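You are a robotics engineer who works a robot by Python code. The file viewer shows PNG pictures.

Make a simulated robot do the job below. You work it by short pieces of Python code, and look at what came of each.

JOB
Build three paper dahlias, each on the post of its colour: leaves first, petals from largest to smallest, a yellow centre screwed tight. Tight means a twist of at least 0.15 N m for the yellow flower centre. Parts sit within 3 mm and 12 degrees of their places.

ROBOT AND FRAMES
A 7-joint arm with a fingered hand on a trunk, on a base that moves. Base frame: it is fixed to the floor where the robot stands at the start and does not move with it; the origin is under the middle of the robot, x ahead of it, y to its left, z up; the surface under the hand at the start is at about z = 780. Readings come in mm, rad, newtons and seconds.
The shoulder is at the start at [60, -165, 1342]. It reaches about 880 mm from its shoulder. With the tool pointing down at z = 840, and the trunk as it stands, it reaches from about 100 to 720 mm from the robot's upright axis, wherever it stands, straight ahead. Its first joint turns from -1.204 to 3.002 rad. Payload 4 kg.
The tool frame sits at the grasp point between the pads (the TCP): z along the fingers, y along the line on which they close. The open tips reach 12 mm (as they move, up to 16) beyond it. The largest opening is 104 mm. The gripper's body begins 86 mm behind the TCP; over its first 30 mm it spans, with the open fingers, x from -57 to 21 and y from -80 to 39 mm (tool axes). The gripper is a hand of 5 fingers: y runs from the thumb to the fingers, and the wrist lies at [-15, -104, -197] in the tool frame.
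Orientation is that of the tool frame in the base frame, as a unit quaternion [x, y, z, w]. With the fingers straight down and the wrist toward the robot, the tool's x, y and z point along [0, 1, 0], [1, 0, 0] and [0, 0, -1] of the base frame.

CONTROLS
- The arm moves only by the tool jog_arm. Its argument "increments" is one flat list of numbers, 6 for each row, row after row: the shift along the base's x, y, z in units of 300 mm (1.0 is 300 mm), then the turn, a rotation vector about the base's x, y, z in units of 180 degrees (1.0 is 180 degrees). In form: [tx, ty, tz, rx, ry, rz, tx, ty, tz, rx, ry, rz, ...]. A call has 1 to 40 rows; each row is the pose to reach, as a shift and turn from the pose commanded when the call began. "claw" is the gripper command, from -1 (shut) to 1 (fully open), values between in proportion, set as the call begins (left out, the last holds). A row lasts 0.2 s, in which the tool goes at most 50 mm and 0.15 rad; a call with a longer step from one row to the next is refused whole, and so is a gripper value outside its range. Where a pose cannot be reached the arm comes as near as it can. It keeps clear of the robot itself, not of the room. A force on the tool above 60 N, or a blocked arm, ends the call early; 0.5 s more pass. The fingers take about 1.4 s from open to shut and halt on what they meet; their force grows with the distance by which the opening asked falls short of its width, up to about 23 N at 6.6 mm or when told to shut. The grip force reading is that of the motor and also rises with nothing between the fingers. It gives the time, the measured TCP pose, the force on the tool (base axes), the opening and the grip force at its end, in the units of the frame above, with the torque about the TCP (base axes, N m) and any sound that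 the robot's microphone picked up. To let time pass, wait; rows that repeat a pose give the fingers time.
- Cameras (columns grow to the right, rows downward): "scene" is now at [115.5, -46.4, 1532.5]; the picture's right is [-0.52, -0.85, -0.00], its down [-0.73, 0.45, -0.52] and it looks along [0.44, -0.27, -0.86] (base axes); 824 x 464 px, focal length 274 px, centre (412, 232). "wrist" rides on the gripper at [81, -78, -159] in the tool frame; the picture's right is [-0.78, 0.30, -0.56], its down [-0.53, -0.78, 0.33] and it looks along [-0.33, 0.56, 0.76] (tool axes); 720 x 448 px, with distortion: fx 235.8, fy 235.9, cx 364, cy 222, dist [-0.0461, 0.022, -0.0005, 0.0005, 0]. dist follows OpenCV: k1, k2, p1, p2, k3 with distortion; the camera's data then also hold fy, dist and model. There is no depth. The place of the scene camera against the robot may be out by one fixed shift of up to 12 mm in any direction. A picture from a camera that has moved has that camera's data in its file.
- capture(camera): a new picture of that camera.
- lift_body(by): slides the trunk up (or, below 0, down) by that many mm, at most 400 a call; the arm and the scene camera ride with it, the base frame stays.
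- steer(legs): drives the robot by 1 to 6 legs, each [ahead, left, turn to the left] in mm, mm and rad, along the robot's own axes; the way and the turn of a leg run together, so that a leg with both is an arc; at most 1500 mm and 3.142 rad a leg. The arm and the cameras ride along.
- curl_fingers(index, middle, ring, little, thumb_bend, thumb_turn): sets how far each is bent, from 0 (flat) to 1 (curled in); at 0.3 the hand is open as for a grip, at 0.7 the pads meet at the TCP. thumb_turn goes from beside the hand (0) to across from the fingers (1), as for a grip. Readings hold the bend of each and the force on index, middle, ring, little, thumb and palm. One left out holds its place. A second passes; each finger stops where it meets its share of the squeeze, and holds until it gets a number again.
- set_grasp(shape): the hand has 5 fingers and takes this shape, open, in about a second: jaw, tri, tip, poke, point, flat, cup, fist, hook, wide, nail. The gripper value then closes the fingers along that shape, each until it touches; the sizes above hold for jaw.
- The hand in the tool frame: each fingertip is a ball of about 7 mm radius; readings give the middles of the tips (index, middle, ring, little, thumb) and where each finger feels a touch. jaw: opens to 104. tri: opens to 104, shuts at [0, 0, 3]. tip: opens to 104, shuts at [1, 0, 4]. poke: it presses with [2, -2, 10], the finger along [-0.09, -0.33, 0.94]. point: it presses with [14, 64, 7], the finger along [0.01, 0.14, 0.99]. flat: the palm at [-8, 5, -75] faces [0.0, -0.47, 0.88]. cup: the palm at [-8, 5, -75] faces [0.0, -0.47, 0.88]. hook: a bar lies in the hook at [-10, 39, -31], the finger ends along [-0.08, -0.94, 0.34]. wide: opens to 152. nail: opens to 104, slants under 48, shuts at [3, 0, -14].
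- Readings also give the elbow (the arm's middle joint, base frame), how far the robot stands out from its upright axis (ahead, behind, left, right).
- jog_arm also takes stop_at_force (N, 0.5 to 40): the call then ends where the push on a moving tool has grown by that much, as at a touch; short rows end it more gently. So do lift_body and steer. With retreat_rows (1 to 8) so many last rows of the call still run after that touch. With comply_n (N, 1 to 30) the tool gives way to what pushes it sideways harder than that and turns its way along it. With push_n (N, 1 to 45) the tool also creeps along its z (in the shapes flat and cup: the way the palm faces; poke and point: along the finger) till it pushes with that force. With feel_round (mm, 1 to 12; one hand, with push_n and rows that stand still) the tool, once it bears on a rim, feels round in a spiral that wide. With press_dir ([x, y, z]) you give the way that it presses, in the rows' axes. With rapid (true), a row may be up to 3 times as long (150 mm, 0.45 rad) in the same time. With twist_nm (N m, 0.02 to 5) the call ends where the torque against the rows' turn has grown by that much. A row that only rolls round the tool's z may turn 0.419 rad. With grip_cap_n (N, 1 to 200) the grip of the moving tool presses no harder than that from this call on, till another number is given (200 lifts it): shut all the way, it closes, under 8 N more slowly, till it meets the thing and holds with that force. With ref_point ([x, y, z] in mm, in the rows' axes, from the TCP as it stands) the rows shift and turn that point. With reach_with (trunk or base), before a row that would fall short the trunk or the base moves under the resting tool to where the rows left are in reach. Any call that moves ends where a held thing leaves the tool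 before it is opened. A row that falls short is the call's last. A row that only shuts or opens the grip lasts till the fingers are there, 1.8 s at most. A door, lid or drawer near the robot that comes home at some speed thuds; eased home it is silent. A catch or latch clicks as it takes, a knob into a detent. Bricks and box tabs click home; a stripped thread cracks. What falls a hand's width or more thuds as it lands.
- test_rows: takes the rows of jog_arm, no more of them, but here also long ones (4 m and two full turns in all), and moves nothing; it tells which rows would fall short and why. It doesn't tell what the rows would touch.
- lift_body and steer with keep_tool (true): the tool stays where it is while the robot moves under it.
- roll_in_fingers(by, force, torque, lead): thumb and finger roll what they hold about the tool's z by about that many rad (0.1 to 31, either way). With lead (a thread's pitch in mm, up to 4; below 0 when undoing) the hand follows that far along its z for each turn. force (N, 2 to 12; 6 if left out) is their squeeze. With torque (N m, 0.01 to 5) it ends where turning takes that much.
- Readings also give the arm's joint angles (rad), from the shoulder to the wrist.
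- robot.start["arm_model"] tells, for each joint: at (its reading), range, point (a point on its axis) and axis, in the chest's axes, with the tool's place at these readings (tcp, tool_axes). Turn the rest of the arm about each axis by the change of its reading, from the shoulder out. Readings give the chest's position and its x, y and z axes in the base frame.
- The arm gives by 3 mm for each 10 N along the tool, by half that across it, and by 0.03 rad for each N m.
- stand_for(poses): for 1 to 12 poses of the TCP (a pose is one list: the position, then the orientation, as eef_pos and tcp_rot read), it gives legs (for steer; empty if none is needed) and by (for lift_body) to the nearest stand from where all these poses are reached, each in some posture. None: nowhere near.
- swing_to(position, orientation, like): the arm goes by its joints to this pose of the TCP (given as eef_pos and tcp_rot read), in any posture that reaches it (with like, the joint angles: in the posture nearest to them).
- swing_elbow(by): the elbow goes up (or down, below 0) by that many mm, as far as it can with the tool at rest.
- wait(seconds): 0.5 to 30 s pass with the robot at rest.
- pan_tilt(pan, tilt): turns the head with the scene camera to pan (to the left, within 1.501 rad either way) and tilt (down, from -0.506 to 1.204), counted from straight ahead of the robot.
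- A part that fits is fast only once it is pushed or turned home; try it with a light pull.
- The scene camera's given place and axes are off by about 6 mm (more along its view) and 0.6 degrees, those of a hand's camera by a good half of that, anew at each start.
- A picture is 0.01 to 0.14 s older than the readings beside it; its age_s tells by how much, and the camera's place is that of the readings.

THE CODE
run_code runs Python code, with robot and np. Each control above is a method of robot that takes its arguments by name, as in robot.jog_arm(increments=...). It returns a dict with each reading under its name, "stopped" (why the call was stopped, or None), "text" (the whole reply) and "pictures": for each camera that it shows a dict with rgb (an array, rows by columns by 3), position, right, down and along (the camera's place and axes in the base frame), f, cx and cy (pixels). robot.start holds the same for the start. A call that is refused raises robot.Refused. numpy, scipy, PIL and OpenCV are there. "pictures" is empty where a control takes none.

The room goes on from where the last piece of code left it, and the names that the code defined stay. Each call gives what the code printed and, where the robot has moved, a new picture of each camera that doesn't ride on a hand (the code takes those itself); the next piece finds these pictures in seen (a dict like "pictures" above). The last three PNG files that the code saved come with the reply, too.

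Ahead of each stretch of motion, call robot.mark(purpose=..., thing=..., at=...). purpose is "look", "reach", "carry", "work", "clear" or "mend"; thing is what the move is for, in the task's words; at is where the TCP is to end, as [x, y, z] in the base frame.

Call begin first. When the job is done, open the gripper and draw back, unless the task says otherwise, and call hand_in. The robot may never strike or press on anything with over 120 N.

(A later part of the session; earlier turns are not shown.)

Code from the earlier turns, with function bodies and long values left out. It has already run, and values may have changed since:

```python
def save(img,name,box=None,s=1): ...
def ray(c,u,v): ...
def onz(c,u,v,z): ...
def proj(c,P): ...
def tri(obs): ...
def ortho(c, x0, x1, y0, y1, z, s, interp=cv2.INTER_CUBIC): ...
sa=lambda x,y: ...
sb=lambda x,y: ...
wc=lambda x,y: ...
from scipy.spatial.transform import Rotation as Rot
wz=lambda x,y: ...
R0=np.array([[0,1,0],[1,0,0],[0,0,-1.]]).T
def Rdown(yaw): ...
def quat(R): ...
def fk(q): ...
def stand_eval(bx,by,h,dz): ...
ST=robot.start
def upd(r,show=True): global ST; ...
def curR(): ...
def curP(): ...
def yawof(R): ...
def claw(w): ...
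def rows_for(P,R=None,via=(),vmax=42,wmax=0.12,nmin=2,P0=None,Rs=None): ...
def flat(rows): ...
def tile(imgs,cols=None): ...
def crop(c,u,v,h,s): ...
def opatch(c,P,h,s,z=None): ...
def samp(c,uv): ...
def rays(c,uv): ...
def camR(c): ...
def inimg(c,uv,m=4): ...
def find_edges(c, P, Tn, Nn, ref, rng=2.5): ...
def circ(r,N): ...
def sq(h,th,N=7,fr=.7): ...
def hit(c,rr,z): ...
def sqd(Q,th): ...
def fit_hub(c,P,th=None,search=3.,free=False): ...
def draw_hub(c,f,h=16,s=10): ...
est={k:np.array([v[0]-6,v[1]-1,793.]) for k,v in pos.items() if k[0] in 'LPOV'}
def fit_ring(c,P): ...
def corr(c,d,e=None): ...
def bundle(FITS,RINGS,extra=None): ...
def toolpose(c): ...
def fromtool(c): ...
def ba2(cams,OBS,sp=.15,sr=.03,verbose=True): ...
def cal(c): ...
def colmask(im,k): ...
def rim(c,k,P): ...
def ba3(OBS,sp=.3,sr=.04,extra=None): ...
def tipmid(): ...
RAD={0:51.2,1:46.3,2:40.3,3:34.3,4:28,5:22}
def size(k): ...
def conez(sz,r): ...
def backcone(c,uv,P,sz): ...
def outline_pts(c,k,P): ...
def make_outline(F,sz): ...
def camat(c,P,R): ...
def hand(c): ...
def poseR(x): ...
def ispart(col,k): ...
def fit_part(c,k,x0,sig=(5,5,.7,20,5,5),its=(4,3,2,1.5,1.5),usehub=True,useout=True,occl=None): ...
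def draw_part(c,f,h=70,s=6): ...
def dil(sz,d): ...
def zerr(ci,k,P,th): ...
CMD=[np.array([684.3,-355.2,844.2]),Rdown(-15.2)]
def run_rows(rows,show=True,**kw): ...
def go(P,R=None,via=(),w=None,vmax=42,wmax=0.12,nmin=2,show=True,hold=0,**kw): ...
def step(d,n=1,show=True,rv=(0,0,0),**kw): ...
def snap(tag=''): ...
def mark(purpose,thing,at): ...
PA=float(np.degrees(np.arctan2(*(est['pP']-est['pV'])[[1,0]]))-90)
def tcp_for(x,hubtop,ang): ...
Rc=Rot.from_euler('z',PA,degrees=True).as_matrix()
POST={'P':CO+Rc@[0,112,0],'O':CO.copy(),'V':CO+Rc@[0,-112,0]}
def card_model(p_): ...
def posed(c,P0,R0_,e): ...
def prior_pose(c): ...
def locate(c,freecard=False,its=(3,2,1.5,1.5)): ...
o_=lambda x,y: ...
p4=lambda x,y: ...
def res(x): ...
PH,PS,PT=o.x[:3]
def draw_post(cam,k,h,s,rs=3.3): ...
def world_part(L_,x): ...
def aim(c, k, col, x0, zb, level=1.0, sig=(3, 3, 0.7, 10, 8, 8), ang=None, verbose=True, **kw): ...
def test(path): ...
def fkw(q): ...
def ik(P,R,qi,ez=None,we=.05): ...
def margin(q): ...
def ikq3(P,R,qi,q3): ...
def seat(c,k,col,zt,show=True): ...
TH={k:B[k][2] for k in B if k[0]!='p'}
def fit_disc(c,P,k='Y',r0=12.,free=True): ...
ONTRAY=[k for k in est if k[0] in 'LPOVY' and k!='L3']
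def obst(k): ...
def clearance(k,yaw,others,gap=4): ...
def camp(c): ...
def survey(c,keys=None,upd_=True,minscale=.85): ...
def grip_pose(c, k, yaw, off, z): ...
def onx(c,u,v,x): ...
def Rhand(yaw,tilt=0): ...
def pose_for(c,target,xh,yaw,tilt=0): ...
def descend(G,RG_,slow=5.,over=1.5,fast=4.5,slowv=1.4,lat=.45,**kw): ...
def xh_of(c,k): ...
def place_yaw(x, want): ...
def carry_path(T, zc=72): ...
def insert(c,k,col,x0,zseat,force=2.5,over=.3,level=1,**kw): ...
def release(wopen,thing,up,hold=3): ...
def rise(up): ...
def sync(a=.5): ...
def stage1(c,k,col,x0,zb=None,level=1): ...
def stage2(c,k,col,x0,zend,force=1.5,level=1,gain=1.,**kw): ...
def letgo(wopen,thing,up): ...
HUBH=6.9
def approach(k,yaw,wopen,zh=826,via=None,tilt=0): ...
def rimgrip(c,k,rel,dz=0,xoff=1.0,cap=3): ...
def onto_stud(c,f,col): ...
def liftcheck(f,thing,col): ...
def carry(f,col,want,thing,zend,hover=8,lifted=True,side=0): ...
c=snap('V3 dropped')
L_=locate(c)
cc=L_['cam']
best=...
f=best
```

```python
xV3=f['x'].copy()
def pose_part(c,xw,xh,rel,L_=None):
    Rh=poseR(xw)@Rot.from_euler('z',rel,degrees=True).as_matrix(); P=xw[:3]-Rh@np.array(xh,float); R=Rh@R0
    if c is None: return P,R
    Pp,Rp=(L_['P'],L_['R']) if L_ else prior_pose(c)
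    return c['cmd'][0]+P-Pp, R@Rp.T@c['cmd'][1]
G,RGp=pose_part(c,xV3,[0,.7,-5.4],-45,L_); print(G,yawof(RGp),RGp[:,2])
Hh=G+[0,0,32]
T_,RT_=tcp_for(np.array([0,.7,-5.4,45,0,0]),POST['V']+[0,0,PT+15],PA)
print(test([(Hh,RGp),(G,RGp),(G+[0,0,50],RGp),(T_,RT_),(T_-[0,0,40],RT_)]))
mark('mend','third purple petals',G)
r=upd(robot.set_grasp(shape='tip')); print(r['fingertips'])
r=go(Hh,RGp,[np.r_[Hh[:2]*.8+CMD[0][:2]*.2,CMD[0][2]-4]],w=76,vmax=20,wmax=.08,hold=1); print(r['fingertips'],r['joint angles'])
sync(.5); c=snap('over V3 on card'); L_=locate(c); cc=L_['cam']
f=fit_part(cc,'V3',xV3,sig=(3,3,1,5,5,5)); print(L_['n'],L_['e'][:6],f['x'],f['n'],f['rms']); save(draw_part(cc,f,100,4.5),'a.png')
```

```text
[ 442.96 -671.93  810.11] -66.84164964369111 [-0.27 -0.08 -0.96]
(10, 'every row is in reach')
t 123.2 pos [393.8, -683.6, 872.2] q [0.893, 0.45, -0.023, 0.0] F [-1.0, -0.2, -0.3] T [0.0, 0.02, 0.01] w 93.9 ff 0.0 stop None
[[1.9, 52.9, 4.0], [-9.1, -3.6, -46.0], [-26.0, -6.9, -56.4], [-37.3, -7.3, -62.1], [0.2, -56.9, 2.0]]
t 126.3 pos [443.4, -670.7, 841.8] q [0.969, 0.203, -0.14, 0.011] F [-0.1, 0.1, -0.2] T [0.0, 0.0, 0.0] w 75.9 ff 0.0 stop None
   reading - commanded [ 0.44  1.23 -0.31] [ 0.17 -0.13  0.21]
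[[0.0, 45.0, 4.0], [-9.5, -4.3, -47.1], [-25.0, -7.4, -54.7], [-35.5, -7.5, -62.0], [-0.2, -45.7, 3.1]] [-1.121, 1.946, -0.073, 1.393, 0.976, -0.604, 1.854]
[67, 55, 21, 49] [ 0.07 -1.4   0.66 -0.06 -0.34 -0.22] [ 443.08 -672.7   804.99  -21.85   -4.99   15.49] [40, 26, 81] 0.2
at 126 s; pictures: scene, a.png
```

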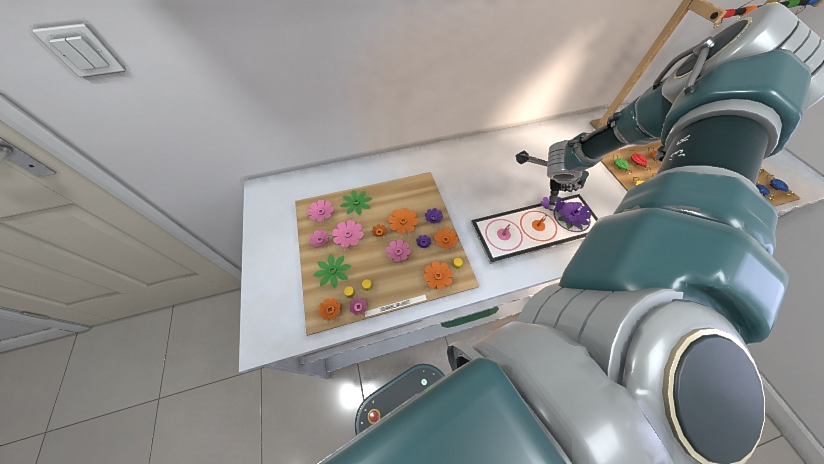

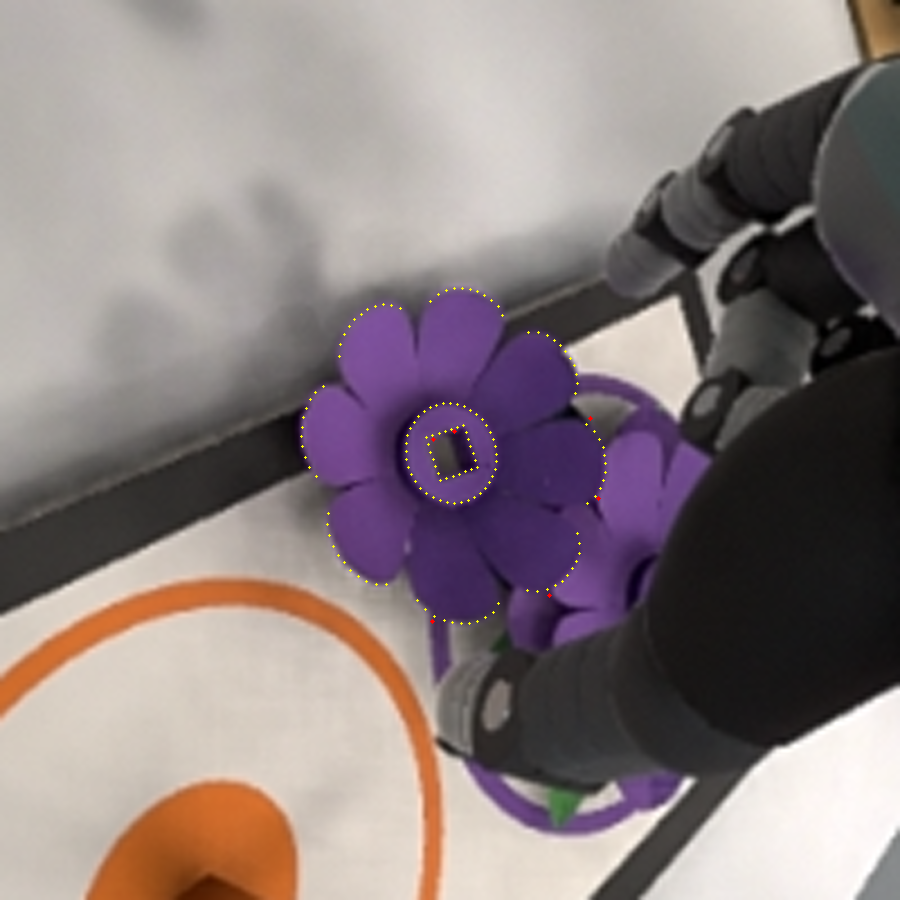

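```python
xV3=(xV3+f['x'])/2; xV3[:2]=f['x'][:2]+(xV3[2]-f['x'][2])*(cc['position'][:2]-f['x'][:2])/(cc['position'][2]-f['x'][2])
G,RGp=pose_part(c,xV3,[-.2,0,-5.2],-45,L_)
print(test([(G,RGp),(G+[0,0,50],RGp),(T_,RT_),(T_-[0,0,40],RT_)]))
r=descend(G,RGp,slow=2.5,over=0,stop_at_force=2); print(r['finger forces'],r['joint angles'])
c=snap('V3 low c'); f=fit_part(hand(c),'V3',[0,0,-5.4,45,0,0],sig=(3,3,1,5,4,4)); print(f['x'],f['n'],f['rms']); a1=draw_part(hand(c),f,80,5)
if not r['stopped'] and abs(f['x'][0])<2.2 and abs(f['x'][1])<2:
    r=run_rows([[0]*6]*6,claw=-1,grip_cap_n=3); print(r['finger forces'],r['fingertips'],r.get('touch'))
    c=snap('V3 shut c'); f=fit_part(hand(c),'V3',f['x'],sig=(3,3,2,5,8,8),its=(6,4,3,2,1.5)); print(f['x'],f['n'],f['rms'])
save(tile([a1,draw_part(hand(c),f,80,5)]),'a.png')
```

```text
(8, 'would fall short: row 1, 2, 3 (row 1: joint 1 at its end (1 is at the shoulder); short by 14.0 mm and 0.0 rad; another posture of the arm reaches the last pose; with reach_with the robot looks for a place from which the rows are in reach)')
t 127.2 pos [443.9, -672.5, 841.3] q [0.969, 0.202, -0.144, 0.013] F [0.3, -0.4, 0.6] T [-0.03, -0.02, -0.03] w 75.9 ff 0.0 stop None
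   reading - commanded [-0.54 -1.24 31.75] [-0.01  0.05  0.1 ]
   !! out of reach, approached as far as the arm can: row 2 (row 2: joint 1 at its end (1 is at the shoulder); short by 6.0 mm and 0.0 rad)
[0.0, 0.0, 0.0, 0.0, 0.0, 0.1] [-1.147, 1.93, -0.028, 1.386, 0.962, -0.627, 1.84]
[-0.51  0.92 -5.76 47.16 -2.3   0.56] [11, 0, 13] 0.26
t 131.6 pos [443.8, -672.5, 841.3] q [0.969, 0.202, -0.144, 0.013] F [-0.2, -0.5, 0.4] T [-0.03, 0.02, 0.02] w 0.1 ff 3.0 stop None
   reading - commanded [-0.64 -1.24 31.75] [-0.01  0.05  0.1 ]
[0.1, 0.0, 0.0, 0.1, 0.0, 0.0] [[1.8, 4.5, 3.6], [-8.0, -3.5, -52.7], [-24.6, -6.2, -59.7], [-35.4, -7.4, -65.9], [0.2, -8.1, 2.7]] None
[ 4.94  3.26 -8.89 59.43 -0.2   0.15] [0, 6, 18] 0.3
at 132 s; pictures: scene, a.png
```

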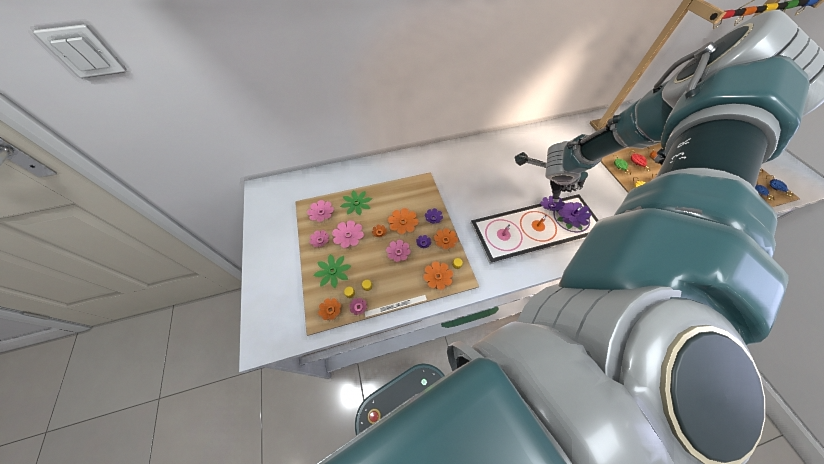

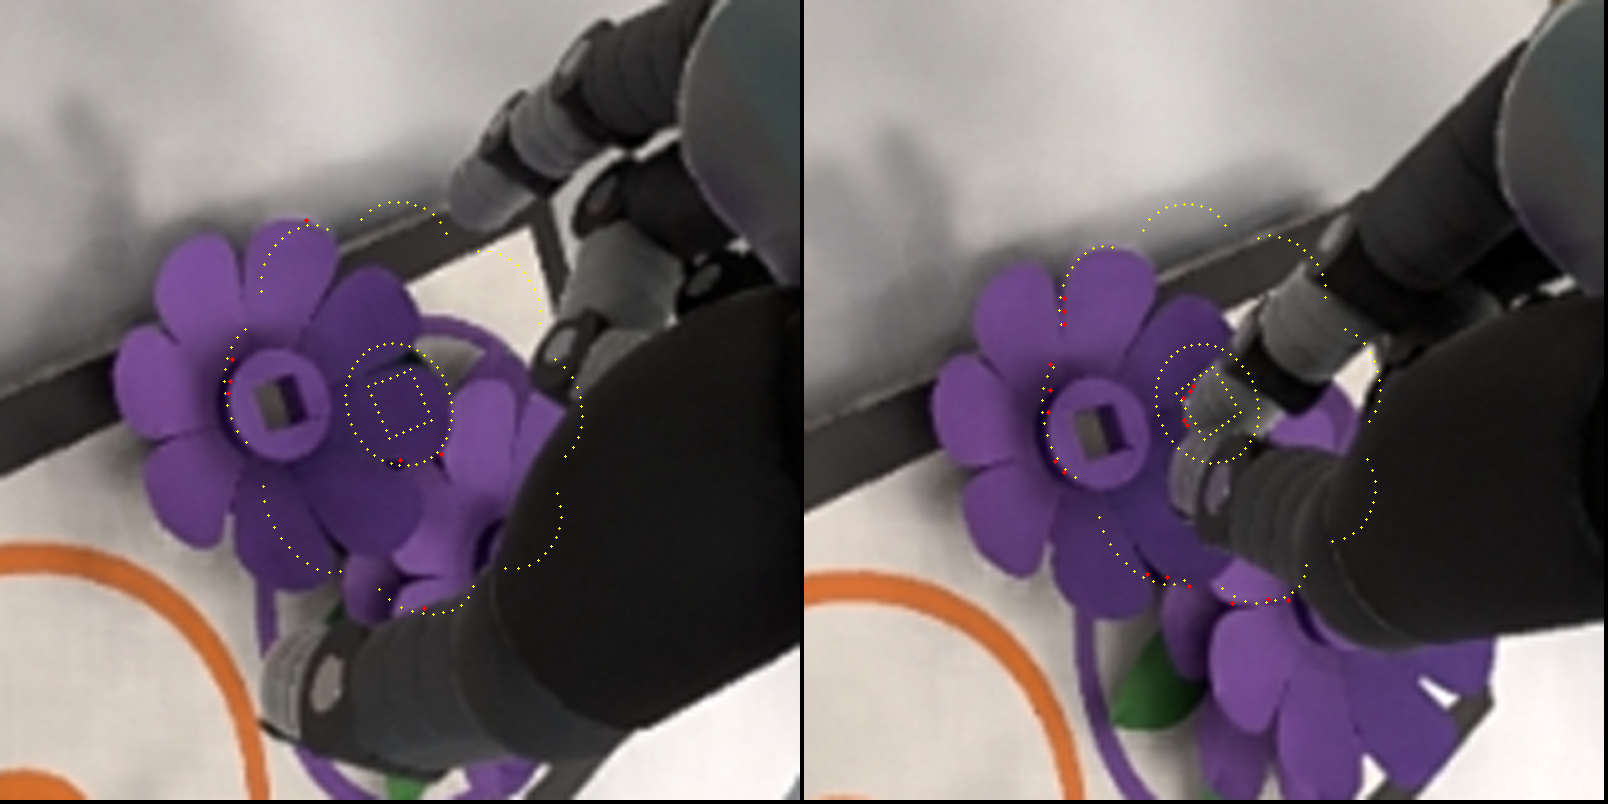

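```python
class Short(Exception): pass
_rr=run_rows
def run_rows(rows,show=True,check=True,**kw):
    rows=np.asarray(rows,float).reshape(-1,6)
    if check and np.abs(rows).max()>0:
        t=robot.test_rows(increments=flat(rows))['text'].split('\n')[0]
        if 'every row' not in t: raise Short(t)
    r=_rr(rows,show,**kw)
    if 'out of reach' in r['text']:
        CMD[0]=curP(); CMD[1]=curR(); raise Short('fell short')
    return r
CMD[0]=curP(); CMD[1]=curR()
r=upd(robot.swing_elbow(by=-120)); print(r['text'])
print(test([(G,RGp),(G+[0,0,50],RGp),(T_,RT_),(T_-[0,0,40],RT_)]))
```

```text
t 132.1 pos [443.5, -672.8, 841.4] q [0.969, 0.202, -0.143, 0.014] F [0.2, 0.1, 1.1] T [0.02, -0.03, -0.02] w 0.1 ff 2.8 stop None
clock: 132.1
eef_pos: [443.5, -672.8, 841.4]
tcp_rot: [0.969, 0.202, -0.143, 0.014]
contact_force: [0.2, 0.1, 1.1]
torque: [0.02, -0.03, -0.02]
width: 0.1
finger_force: 2.8
shape: tip
bend: [0.7, 0.97, 0.98, 1.0, 0.7, 1.0]
finger forces: [0.0, 0.0, 0.0, 0.0, 0.1, 0.0]
fingertips: [[1.8, 4.5, 3.6], [-9.8, -4.4, -53.5], [-24.6, -6.2, -59.7], [-35.4, -7.4, -65.9], [0.2, -8.1, 2.7]]
joint angles: [-1.134, 1.88, 0.023, 1.391, 0.942, -0.668, 1.787]
elbow: [282.8, -490.1, 1308.9]
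out of reach, approached as far as the arm can: row 1
trunk travel left (down, up): [-779.0, 131.0]
robot x, y, heading: [119.7, -1.2, 0.0]
stands out: [382.0, 240.0, 240.0, 714.0]
chest position: [121.4, -6.1, 1282.5]
chest axes: [[1.0, -0.0001, -0.0009], [0.0001, 1.0, 0.0049], [0.0009, -0.0049, 1.0]]
head pan, tilt: [-0.548, 1.026]
(8, 'would fall short: row 1, 2, 3 (row 1: joint 1 at its end (1 is at the shoulder); short by 16.0 mm and 0.0 rad; another posture of the arm reaches the last pose; with reach_with the robot looks for a place from which the rows are in reach)')
at 132 s; pictures: scene
```

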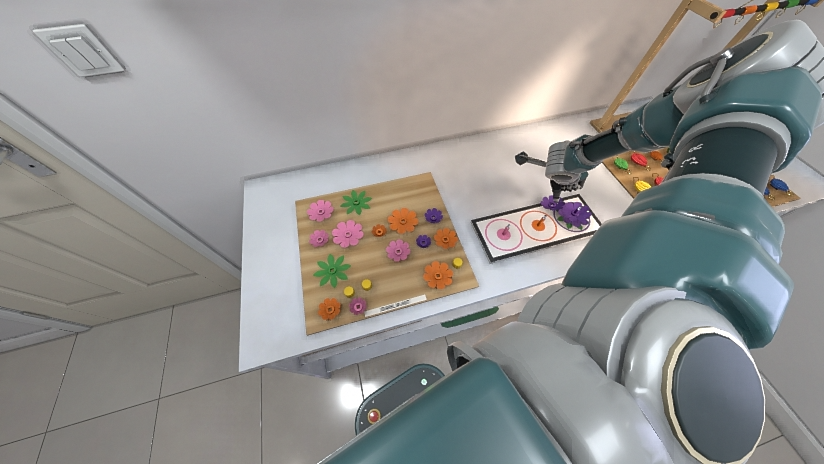

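```python
CMD[0]=curP(); CMD[1]=curR()
c=snap('over V3 d'); L_=locate(c); f=fit_part(L_['cam'],'V3',xV3,sig=(3,3,.5,5,5,5)); print(f['x'],f['n'],L_['e'][:6])
G,RGp=pose_part(c,f['x'],[-.2,0,-5.2],-45,L_); d=G-CMD[0]; print(d)
r=run_rows([[d[0]/300,d[1]/300,0,0,0,0]]*6,claw=claw(76),grip_cap_n=200); print(r['joint angles'],r['fingertips'])
c=snap('over V3 e'); L_=locate(c); f=fit_part(L_['cam'],'V3',xV3,sig=(3,3,.5,5,5,5)); G,RGp=pose_part(c,f['x'],[-.2,0,-5.2],-45,L_); d=G-CMD[0]; print(d,f['n'])
if np.linalg.norm(d[:2])<2 and r['width']>72:
    r=upd(robot.lift_body(by=float(d[2]),stop_at_force=2)); CMD[0]=curP(); CMD[1]=curR()
    c=snap('V3 low e'); f=fit_part(hand(c),'V3',[0,0,-5.4,45,0,0],sig=(3,3,1,5,4,4)); print(f['x'],f['n'],f['rms'])
save(draw_part(hand(c),f,80,5),'a.png')
```

```text
[ 443.2  -672.53  805.12  -21.89   -4.7    15.55] [39, 28, 66] [-0.8   0.01 -0.45 -0.07 -0.23 -0.09]
[  1.97   0.5  -30.84]
t 133.6 pos [445.9, -671.1, 841.1] q [0.969, 0.203, -0.144, 0.014] F [0.2, 0.7, -0.5] T [0.02, 0.01, -0.03] w 77.5 ff 0.0 stop None
   reading - commanded [ 0.43  1.2  -0.3 ] [-0.01  0.11  0.11]
[-1.134, 1.883, 0.023, 1.388, 0.949, -0.668, 1.784] [[0.3, 45.6, 4.3], [-9.2, -3.7, -47.2], [-23.9, -7.3, -55.6], [-37.1, -8.0, -62.2], [-0.5, -47.4, 3.4]]
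[  0.33   0.7  -31.76] [40, 28, 81]
t 136.2 pos [445.2, -671.4, 809.3] q [0.969, 0.203, -0.144, 0.014] F [-0.6, 0.3, 0.1] T [-0.02, -0.01, 0.02] w 77.5 ff 0.1 stop None
[-0.61  0.59 -4.6  44.33  0.03  0.45] [40, 28, 61] 0.21
at 136 s; pictures: scene, a.png
```

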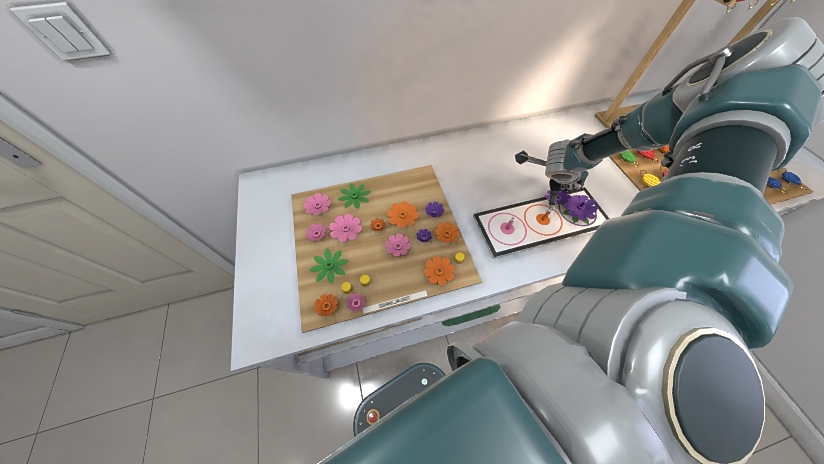

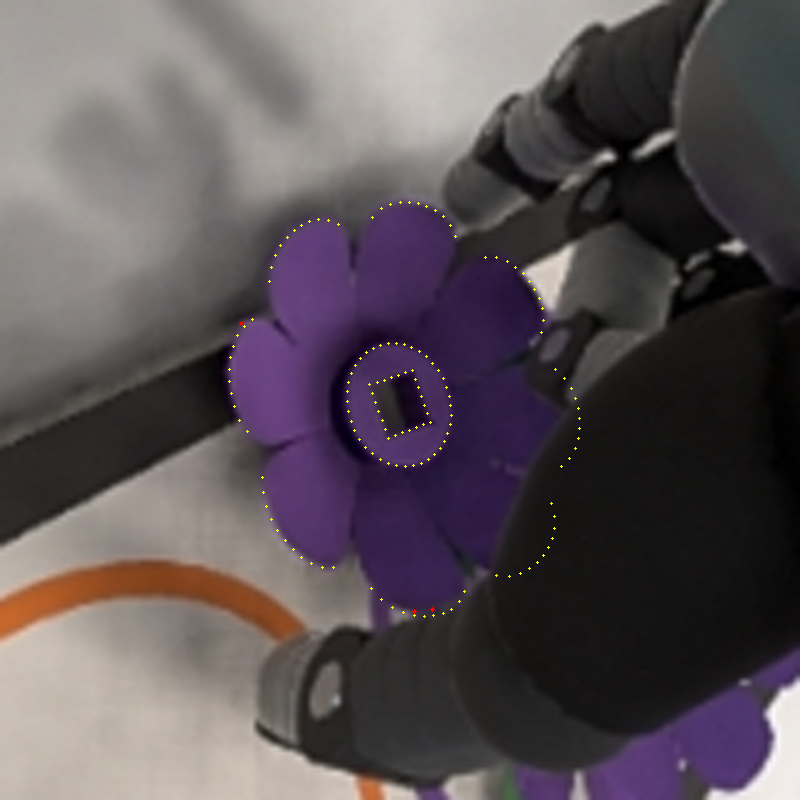

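```python
r=run_rows([[0]*6]*7,claw=-1,grip_cap_n=3); print(r['finger forces'],r['fingertips'],r.get('touch'))
c=snap('V3 shut e'); f=fit_part(hand(c),'V3',f['x'],sig=(3,3,2,5,8,8),its=(6,4,3,2,1.5)); print(f['x'],f['n'],f['rms'])
save(draw_part(hand(c),f,80,6),'a.png')
```

```text
t 138.8 pos [445.2, -671.3, 809.2] q [0.969, 0.203, -0.144, 0.014] F [-0.8, 0.8, 0.8] T [0.02, 0.01, 0.0] w 55.3 ff 3.0 stop None
   reading - commanded [ 0.   0.1 -0.1] [0. 0. 0.]
[2.6, 0.0, 0.1, 0.0, 2.6, 0.1] [[0.3, 34.4, 4.6], [-9.0, -4.5, -52.8], [-25.2, -7.7, -59.8], [-36.3, -7.5, -65.8], [0.0, -35.1, 2.5]] [[0.3, 32.2, 0.0], None, None, None, [-0.8, -30.5, -1.5]]
[-1.06  0.35 -3.15 45.12 -3.72  2.27] [40, 27, 48] 0.19
at 139 s; pictures: scene, a.png
```

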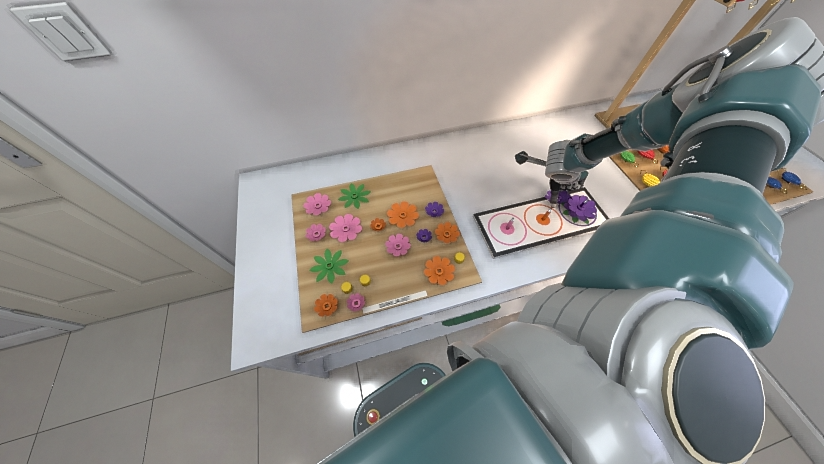

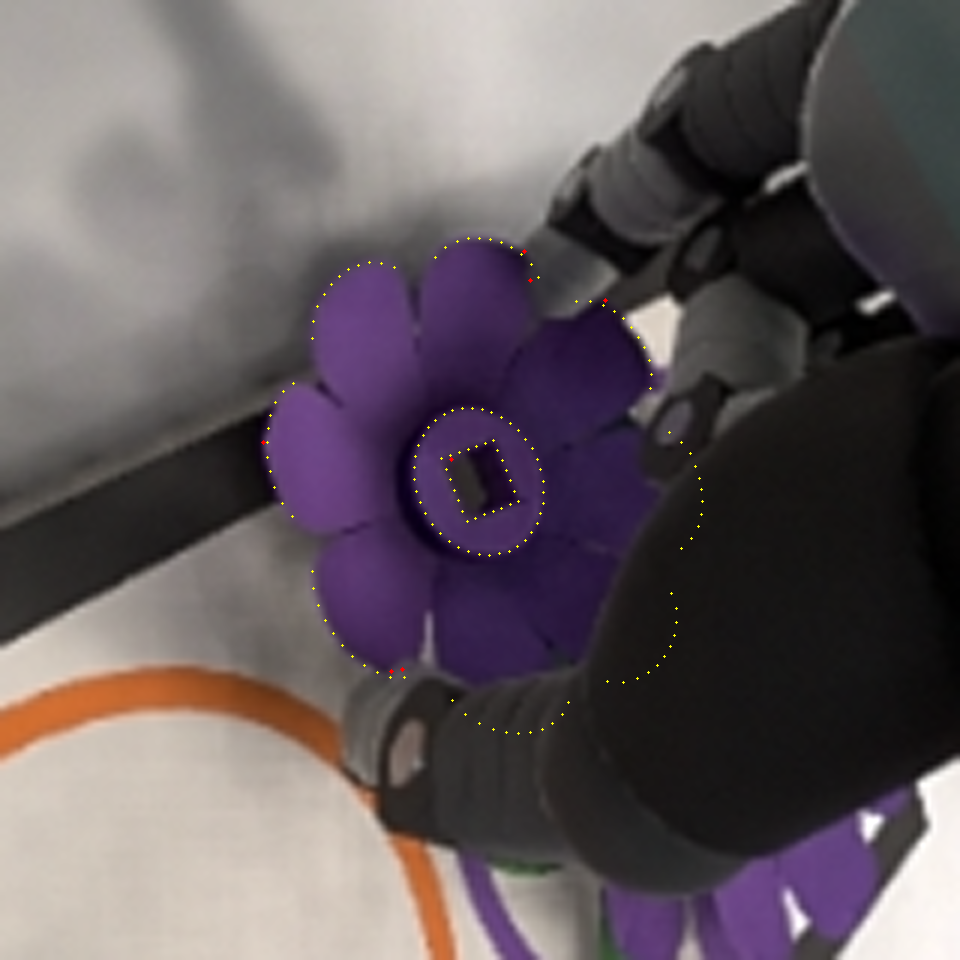

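```python
mark('carry','third purple petals to the purple post',POST['V']+[0,0,35])
r=upd(robot.lift_body(by=62)); CMD[0]=curP(); CMD[1]=curR(); print(r['finger forces'],r.get('touch'),r['chest position'])
c=snap('V3 lifted e'); f=fit_part(hand(c),'V3',f['x'],sig=(3,3,2,5,8,8),its=(6,4,3,2,1.5)); print(f['x'],f['n'],f['rms'])
save(draw_part(hand(c),f,80,6),'a.png')
T,RT=tcp_for(f['x'],POST['V']+[0,0,PT+8+HUBH],PA); print(T,yawof(RT))
print(test([(T,RT),(T-[0,0,38],RT),(T+[0,0,10],RT),(np.r_[est['V4'][:2],830],Rdown(-20))]))
print(robot.test_rows(increments=flat(rows_for(T,RT,[(T+CMD[0])/2+[0,0,4]],vmax=20,wmax=.08,P0=CMD[0],Rs=CMD[1])))['text'])
```

```text
t 140.2 pos [445.3, -671.8, 871.4] q [0.969, 0.203, -0.144, 0.014] F [-0.3, -1.1, 1.0] T [0.05, 0.01, -0.01] w 55.3 ff 2.4 stop None
[2.5, 0.0, 0.1, 0.0, 2.4, 0.1] [[-0.2, 32.2, 1.2], None, None, None, [-0.9, -30.8, -1.7]] [123.2, -5.6, 1314.2]
[-1.28  0.57 -2.91 45.37 -3.36  2.05] [40, 23, 41] 0.2
[ 381.67 -699.02  864.93] -60.40085910699616
(11, 'every row is in reach')
every row is in reach
fingertips at the last pose, as now bent (base frame): [[400.0, -729.0, 862.0], [369.0, -700.0, 917.0], [353.0, -705.0, 923.0], [343.0, -710.0, 928.0], [366.0, -668.0, 861.0]]
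at 140 s; pictures: scene, a.png
```

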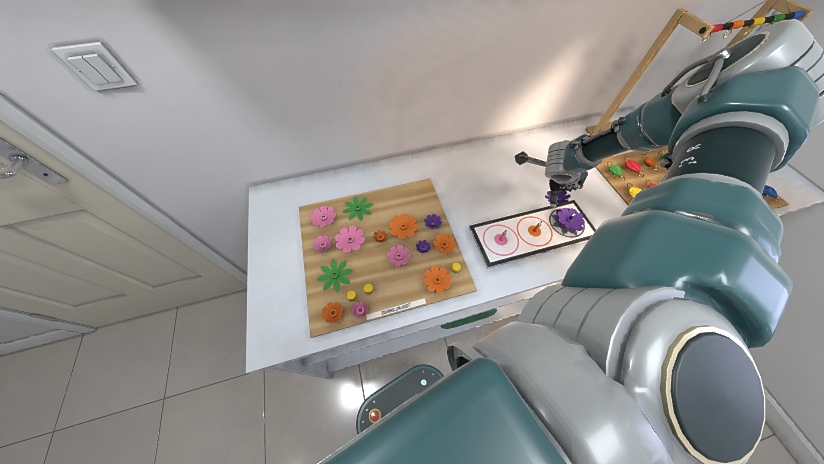

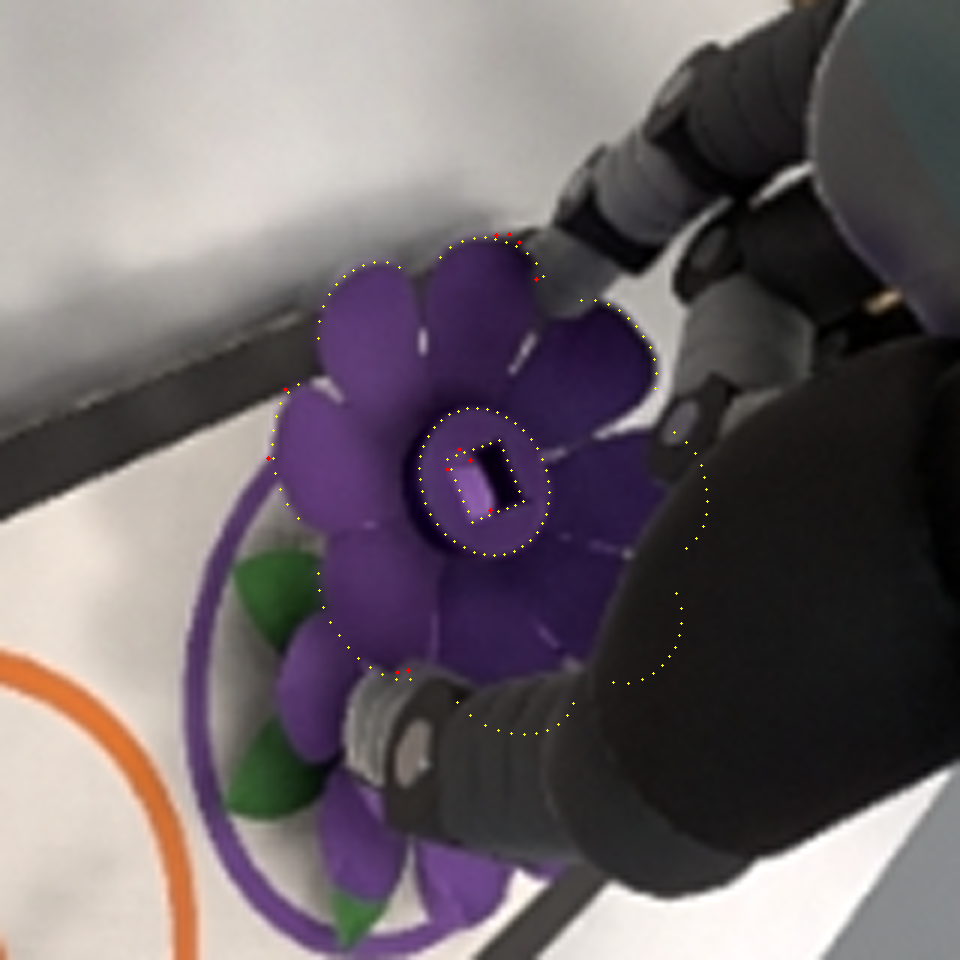

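```python
r=go(T,RT,[(T+CMD[0])/2+[0,0,4]],vmax=20,wmax=.08); print(r['joint angles'],r['finger forces']); sync(.5)
c=snap('V3 over post e'); T,RT,f,L_,d=aim(c,'V3','V',f['x'],PS+3,sig=(3,3,1.,10,8,8),its=(5,4,3,2,1.5,1.5))
save(tile([draw_part(hand(c),f,80,5),draw_post(L_['cam'],'V',40,10)]),'a.png')
if not r['stopped'] and f['n'][1]>12: c,f=onto_stud(c,f,'V')
print(ST['joint angles'])
```

```text
t 142.7 pos [381.5, -698.5, 865.4] q [0.967, 0.252, 0.035, 0.01] F [-0.3, 0.1, 0.2] T [-0.03, 0.02, 0.0] w 55.2 ff 3.1 stop None
   reading - commanded [-0.17  0.52  0.47] [ 0.05 -0.24 -0.44]
[-0.176, 1.714, -1.049, 1.421, -0.117, -0.288, 2.744] [2.5, 0.0, 0.0, 0.0, 2.1, 0.0]
in hand [-0.85  0.41 -2.78 45.68 -2.79  1.64] [40, 17, 48] 0.2 card [87, 73, 24, 61] 0.11 [ 0.25 -1.37  0.39  0.15 -0.07 -0.2 ] 
 underside-post [ 0.32 -1.41 61.56] turn -0.2 tilt [-0.94 -0.11]
t 144.3 pos [383.8, -696.9, 847.4] q [0.967, 0.253, 0.027, 0.008] F [0.4, 0.3, 0.0] T [-0.01, 0.01, 0.0] w 55.2 ff 3.2 stop None
   reading - commanded [2.37 0.45 1.25] [ 0.13 -0.12 -0.35]
in hand [-0.91  0.46 -2.66 45.21 -3.32  1.64] [40, 27, 44] 0.22 card [85, 72, 24, 59] 0.121 [-0.72 -1.09 -0.46  0.14 -0.13 -0.38] 
 underside-post [ 0.23  0.41 42.3 ] turn -0.7 tilt [0.4  0.23]
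[-0.209, 1.658, -0.995, 1.379, -0.051, -0.297, 2.641]
at 144 s; pictures: scene, a.png, b.png
```

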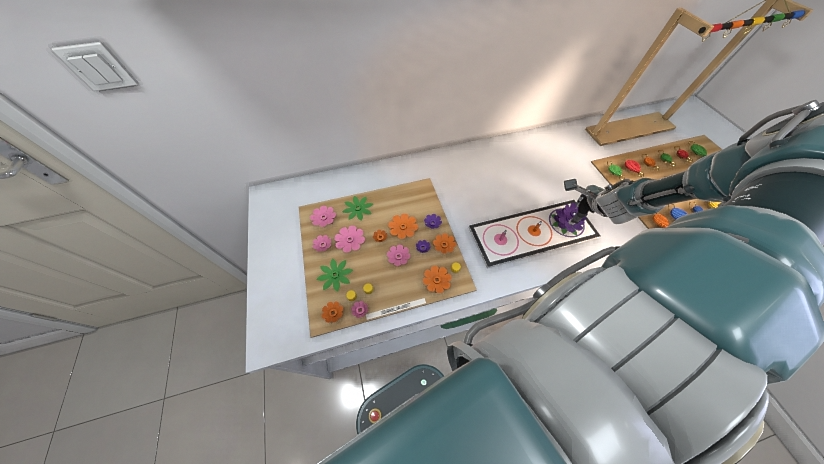

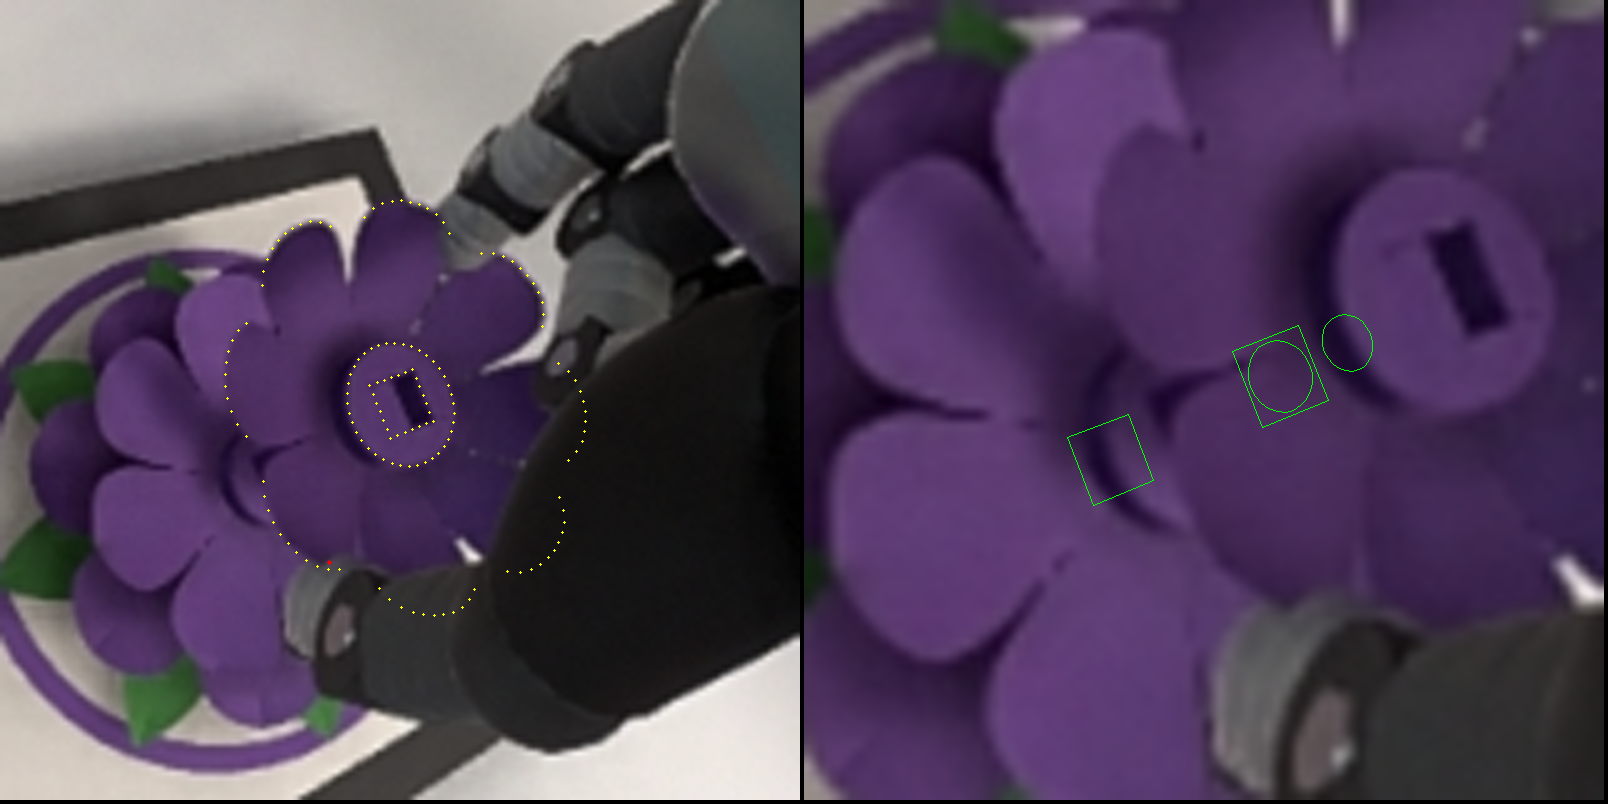

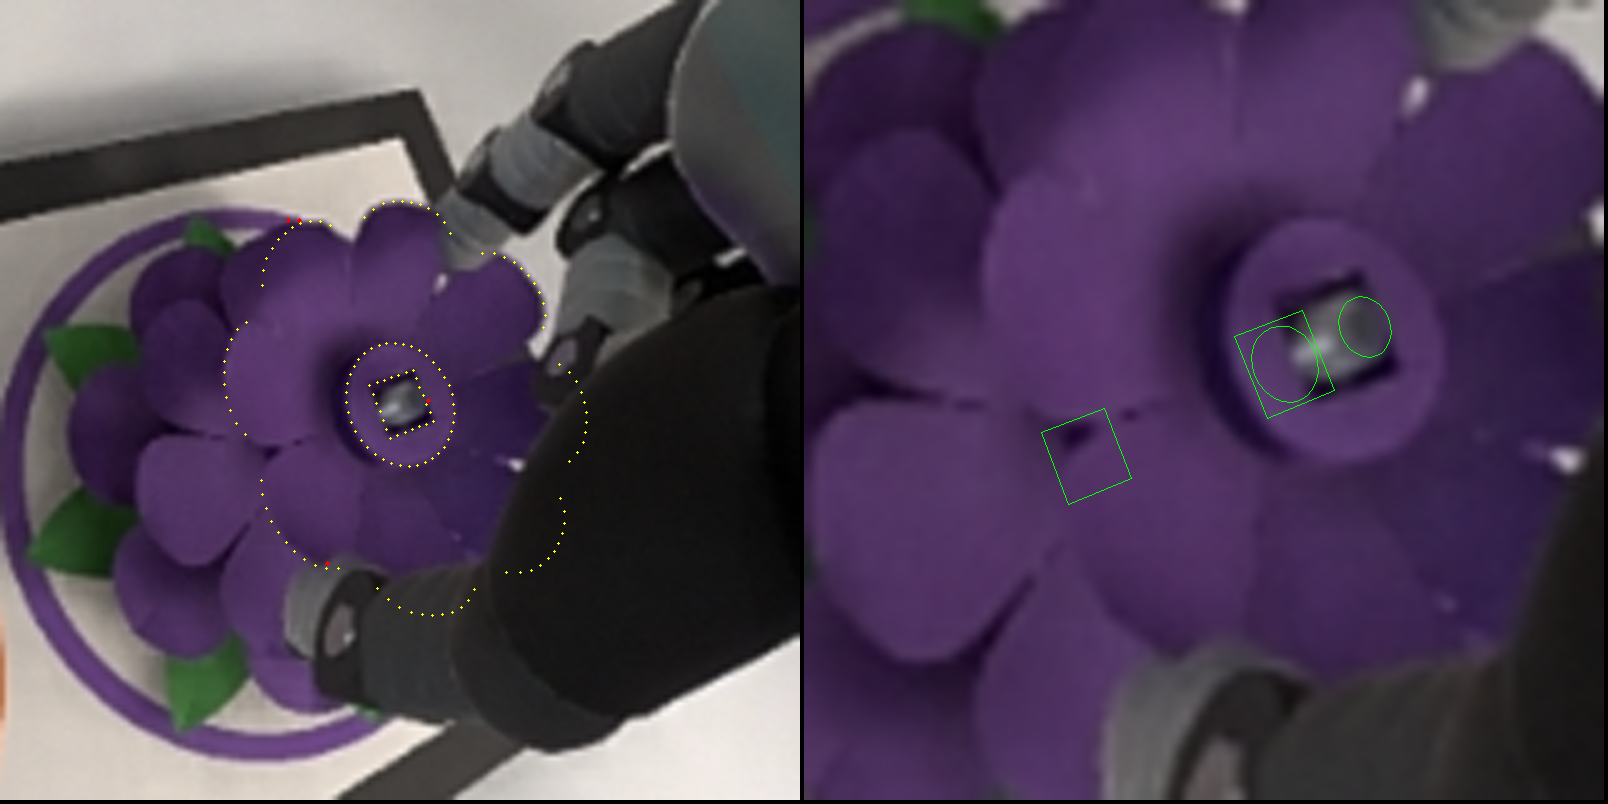

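```python
def finish(c,f,col,zend,wopen,thing,ztop,zup=868):
    k=f['k']; r=stage2(c,k,col,f['x'],zend)
    c=snap(k+' inserted'); T,RT,f2,L_,d=aim(c,k,col,f['x'],zend,level=0,sig=(3,3,2,10,8,8),its=(5,4,3,2,1.5))
    a1=draw_part(hand(c),f2,70,5)
    if d[2]>PS-2.2:
        print('NOT ON THE SQUARE'); save(tile([a1,draw_post(L_['cam'],col,35,10)]),'b.png'); return c,f2,False
    r=letgo(wopen,thing,zup-CMD[0][2]); print(r['joint angles'])
    if k in ONTRAY: ONTRAY.remove(k)
    c=snap(k+' placed'); f3,L_=seat(c,k,col,ztop); save(tile([a1,draw_part(L_['cam'],f3,70,5)]),'b.png')
    return c,f3,True
c,f,ok=finish(c,f,'V',27.5,72,'third purple petals',28)
```

```text
t 146.4 pos [382.1, -698.2, 831.5] q [0.965, 0.26, 0.03, 0.004] F [-0.1, 1.1, 0.8] T [0.02, 0.02, 0.0] w 53.8 ff 3.4 stop None
   reading - commanded [ 0.96 -0.36  0.21] [ 0.44  0.06 -0.2 ]
underside now about 27.5 aimed 27.5 [-0.194, 1.609, -0.998, 1.328, -0.098, -0.272, 2.649] [2.7, 0.1, 0.0, 0.0, 3.1, 0.1]
in hand [-1.3   0.85 -2.4  45.17  0.08  2.37] [32, 16, 47] 0.21 card [84, 68, 24, 57] 0.111 [-0.7  -0.86  0.38  0.24 -0.05 -0.32] 
 underside-post [-0.28  0.63 28.07] turn 0.1 tilt [-2.41 -2.55]
t 147.8 pos [382.1, -698.7, 831.5] q [0.965, 0.26, 0.03, 0.004] F [1.1, -0.4, -0.2] T [-0.03, 0.02, 0.02] w 74.5 ff 0.0 stop None
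   reading - commanded [ 0.96 -0.86  0.21] [ 0.44  0.06 -0.2 ]
[0.0, 0.1, 0.1, 0.1, 0.1, 0.0]
t 149.0 pos [381.9, -698.8, 868.1] q [0.965, 0.26, 0.03, 0.004] F [0.5, 0.5, 0.7] T [0.0, 0.01, 0.01] w 74.5 ff 0.2 stop None
   reading - commanded [ 0.76 -0.96  0.1 ] [ 0.44  0.06 -0.2 ]
[-0.178, 1.726, -1.049, 1.422, -0.12, -0.269, 2.74]
seat V3 [-0.34  0.34 29.38  1.33  0.32  0.19] [27, 21, 64] 0.24
at 149 s; pictures: scene, b.png
```

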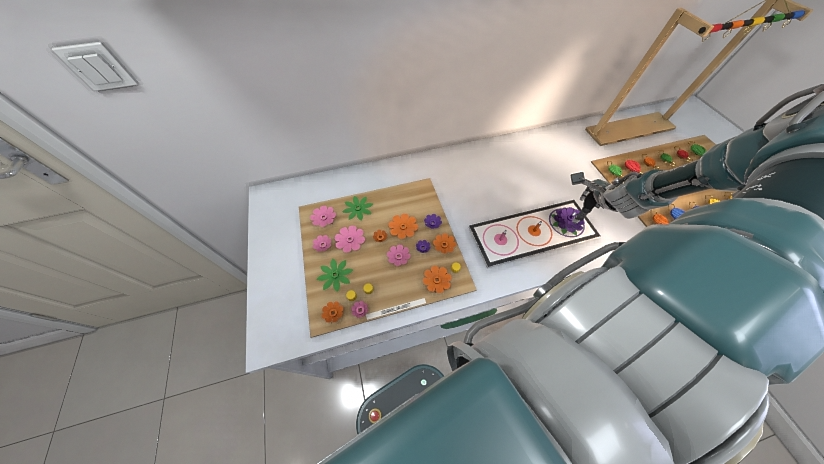

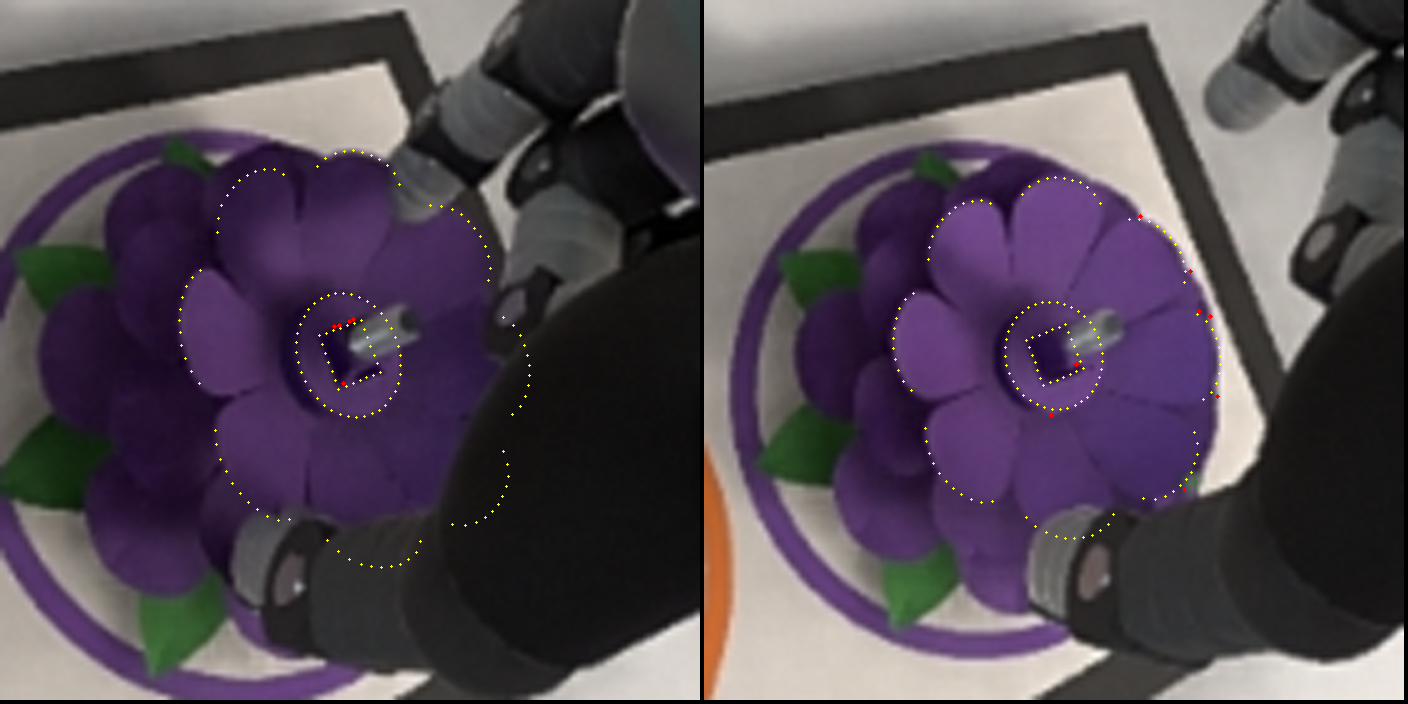

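```python
def clearance2(k,yaw,others,extra=7):
    R=RAD[size(k)] if k[0]!='Y' else 17; Rz=Rot.from_euler('z',yaw,degrees=True); out=[]
    for (a,rad) in ((R+extra,7),(-R-extra,8.5)):
        tp=est[k]+Rz.apply([a,0,0]); out.append(min([(np.linalg.norm(obst(o)[:,:2]-tp[:2],axis=1).min()-rad,o) for o in others if o!=k] or [(99,'')]))
    d,o=min(out); return round(float(d),1),o
def options(k):
    s=size(k); base=22.5*(1-s%2)
    print(k,est[k][:2],[(base+45*m,round(TH[k]+base+45*m),round(PA+base+45*m),*clearance2(k,TH[k]+base+45*m,ONTRAY)) for m in (-2,-1,0,1)])
options('V4'); options('V5')
def notchgrip(c,k,rel,hz,cap=3,xoff=-.3):
    G,RGp=pose_for(c,est[k],[xoff,0,hz+.4],TH[k]+rel,0)
    r=descend(G,RGp,slow=2.5,over=0,stop_at_force=2); print(r['finger forces'])
    c=snap(k+' low'); x0=xh_of(c,k); f=fit_part(hand(c),k,x0,sig=(3,3,.7,5,3,3)); print(x0,'\n',f['x'],f['n'],f['rms']); a1=draw_part(hand(c),f,70,5)
    ok=not r['stopped'] and abs(f['x'][0]-xoff)<2.2 and abs(f['x'][1])<2 and f['n'][1]>15
    if ok:
        r=run_rows([[0]*6]*5,claw=-1,grip_cap_n=cap); print(r['finger forces'],r['fingertips'][0],r['fingertips'][4],r.get('touch'))
        if min(r['finger forces'][0],r['finger forces'][4])<1: r=upd(robot.wait(seconds=.5)); print(r['finger forces'],r.get('touch'))
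        c=snap(k+' shut'); f=fit_part(hand(c),k,f['x'],sig=(3,3,2,5,8,8),its=(6,4,3,2,1.5)); print(f['x'],f['n'],f['rms'])
        ok=min(r['finger forces'][0],r['finger forces'][4])>1
    else: print('NOT SHUT')
    save(tile([a1,draw_part(hand(c),f,70,5)]),'a.png'); return (c if ok else None),f
mark('reach','fourth purple petals',np.r_[est['V4'][:2],800])
c=approach('V4',TH['V4']-22.5,57,zh=824)
if c: c,f=notchgrip(c,'V4',-22.5,-6.4)
```

```text
V4 [ 596.2  -338.79] [(-67.5, -63, -82, 18.5, 'O1'), (-22.5, -18, -37, 8.9, 'O3'), (22.5, 27, 8, 16.9, 'O1'), (67.5, 72, 53, 5.3, 'O1')]
V5 [ 535.44 -267.18] [(-90.0, -113, -105, -2.8, 'O3'), (-45.0, -68, -60, 7.3, 'O3'), (0.0, -23, -15, 19.8, 'O1'), (45.0, 22, 30, 6.8, 'O3')]
t 152.9 pos [596.1, -338.8, 824.1] q [0.809, 0.588, 0.001, -0.001] F [0.4, 0.3, 0.2] T [0.05, 0.04, -0.01] w 56.9 ff 0.1 stop None
   reading - commanded [-0.1  -0.01  0.1 ] [ 0.16 -0.03  0.02]
[0.117, 1.019, -0.62, 1.761, 0.314, -0.894, 1.105] [[-0.5, 35.1, 3.2], [-8.9, -4.2, -48.0], [-25.2, -6.1, -56.7], [-35.6, -7.8, -60.4], [-0.4, -36.5, 3.2]]
L2 [ 764.35 -163.1 ] moved [-2.78 -0.87] th -12.8 -12.8 [29, 27, 123] 0.24
P3 [ 547.48 -192.09] moved [0.19 0.14] th -14.8 -15.1 [40, 28, 66] 0.19
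O1 [ 629.46 -253.76] moved [ 0.27 -0.1 ] th -14.7 -15.1 [39, 27, 88] 0.27
O3 [ 511.73 -327.53] moved [-0.2  -0.35] th -14.9 -15.3 [40, 28, 86] 0.2
O5 [ 630.78 -175.24] moved [0.21 0.07] th -42.0 -38.6 [40, 28, 82] 0.24
V4 [ 594.21 -339.34] moved [-1.99 -0.54] th 4.4 4.5 [40, 26, 77] 0.19
V5 [ 535.3  -267.27] moved [-0.14 -0.09] th -22.5 -22.8 [40, 28, 76] 0.23
t 154.6 pos [596.5, -341.4, 799.5] q [0.809, 0.588, 0.001, -0.001] F [-0.6, 0.1, 0.4] T [0.02, -0.04, 0.0] w 56.9 ff 0.0 stop None
   reading - commanded [ 1.98 -1.97 -0.23] [ 0.2  -0.03  0.09]
[0.0, 0.0, 0.0, 0.0, 0.1, 0.0]
[-1.57  0.62 -5.86 22.46 -0.06 -0.01] 
 [-0.76  0.75 -5.66 22.34  0.12 -0.17] [36, 27, 75] 0.17
t 156.4 pos [596.5, -341.4, 799.7] q [0.809, 0.588, 0.001, -0.001] F [-1.0, 0.0, -0.6] T [0.01, 0.0, -0.03] w 43.7 ff 2.8 stop None
   reading - commanded [ 1.98 -1.97 -0.03] [ 0.2  -0.03  0.09]
[2.8, 0.0, 0.0, 0.0, 3.0, 0.0] [-0.2, 29.1, 3.4] [-0.3, -30.5, 2.7] [[-0.3, 25.3, -0.1], None, None, None, [0.3, -25.7, -1.2]]
[-0.78  0.76 -3.97 23.13 -1.26 -0.96] [39, 27, 54] 0.2
at 156 s; pictures: scene, a.png
```

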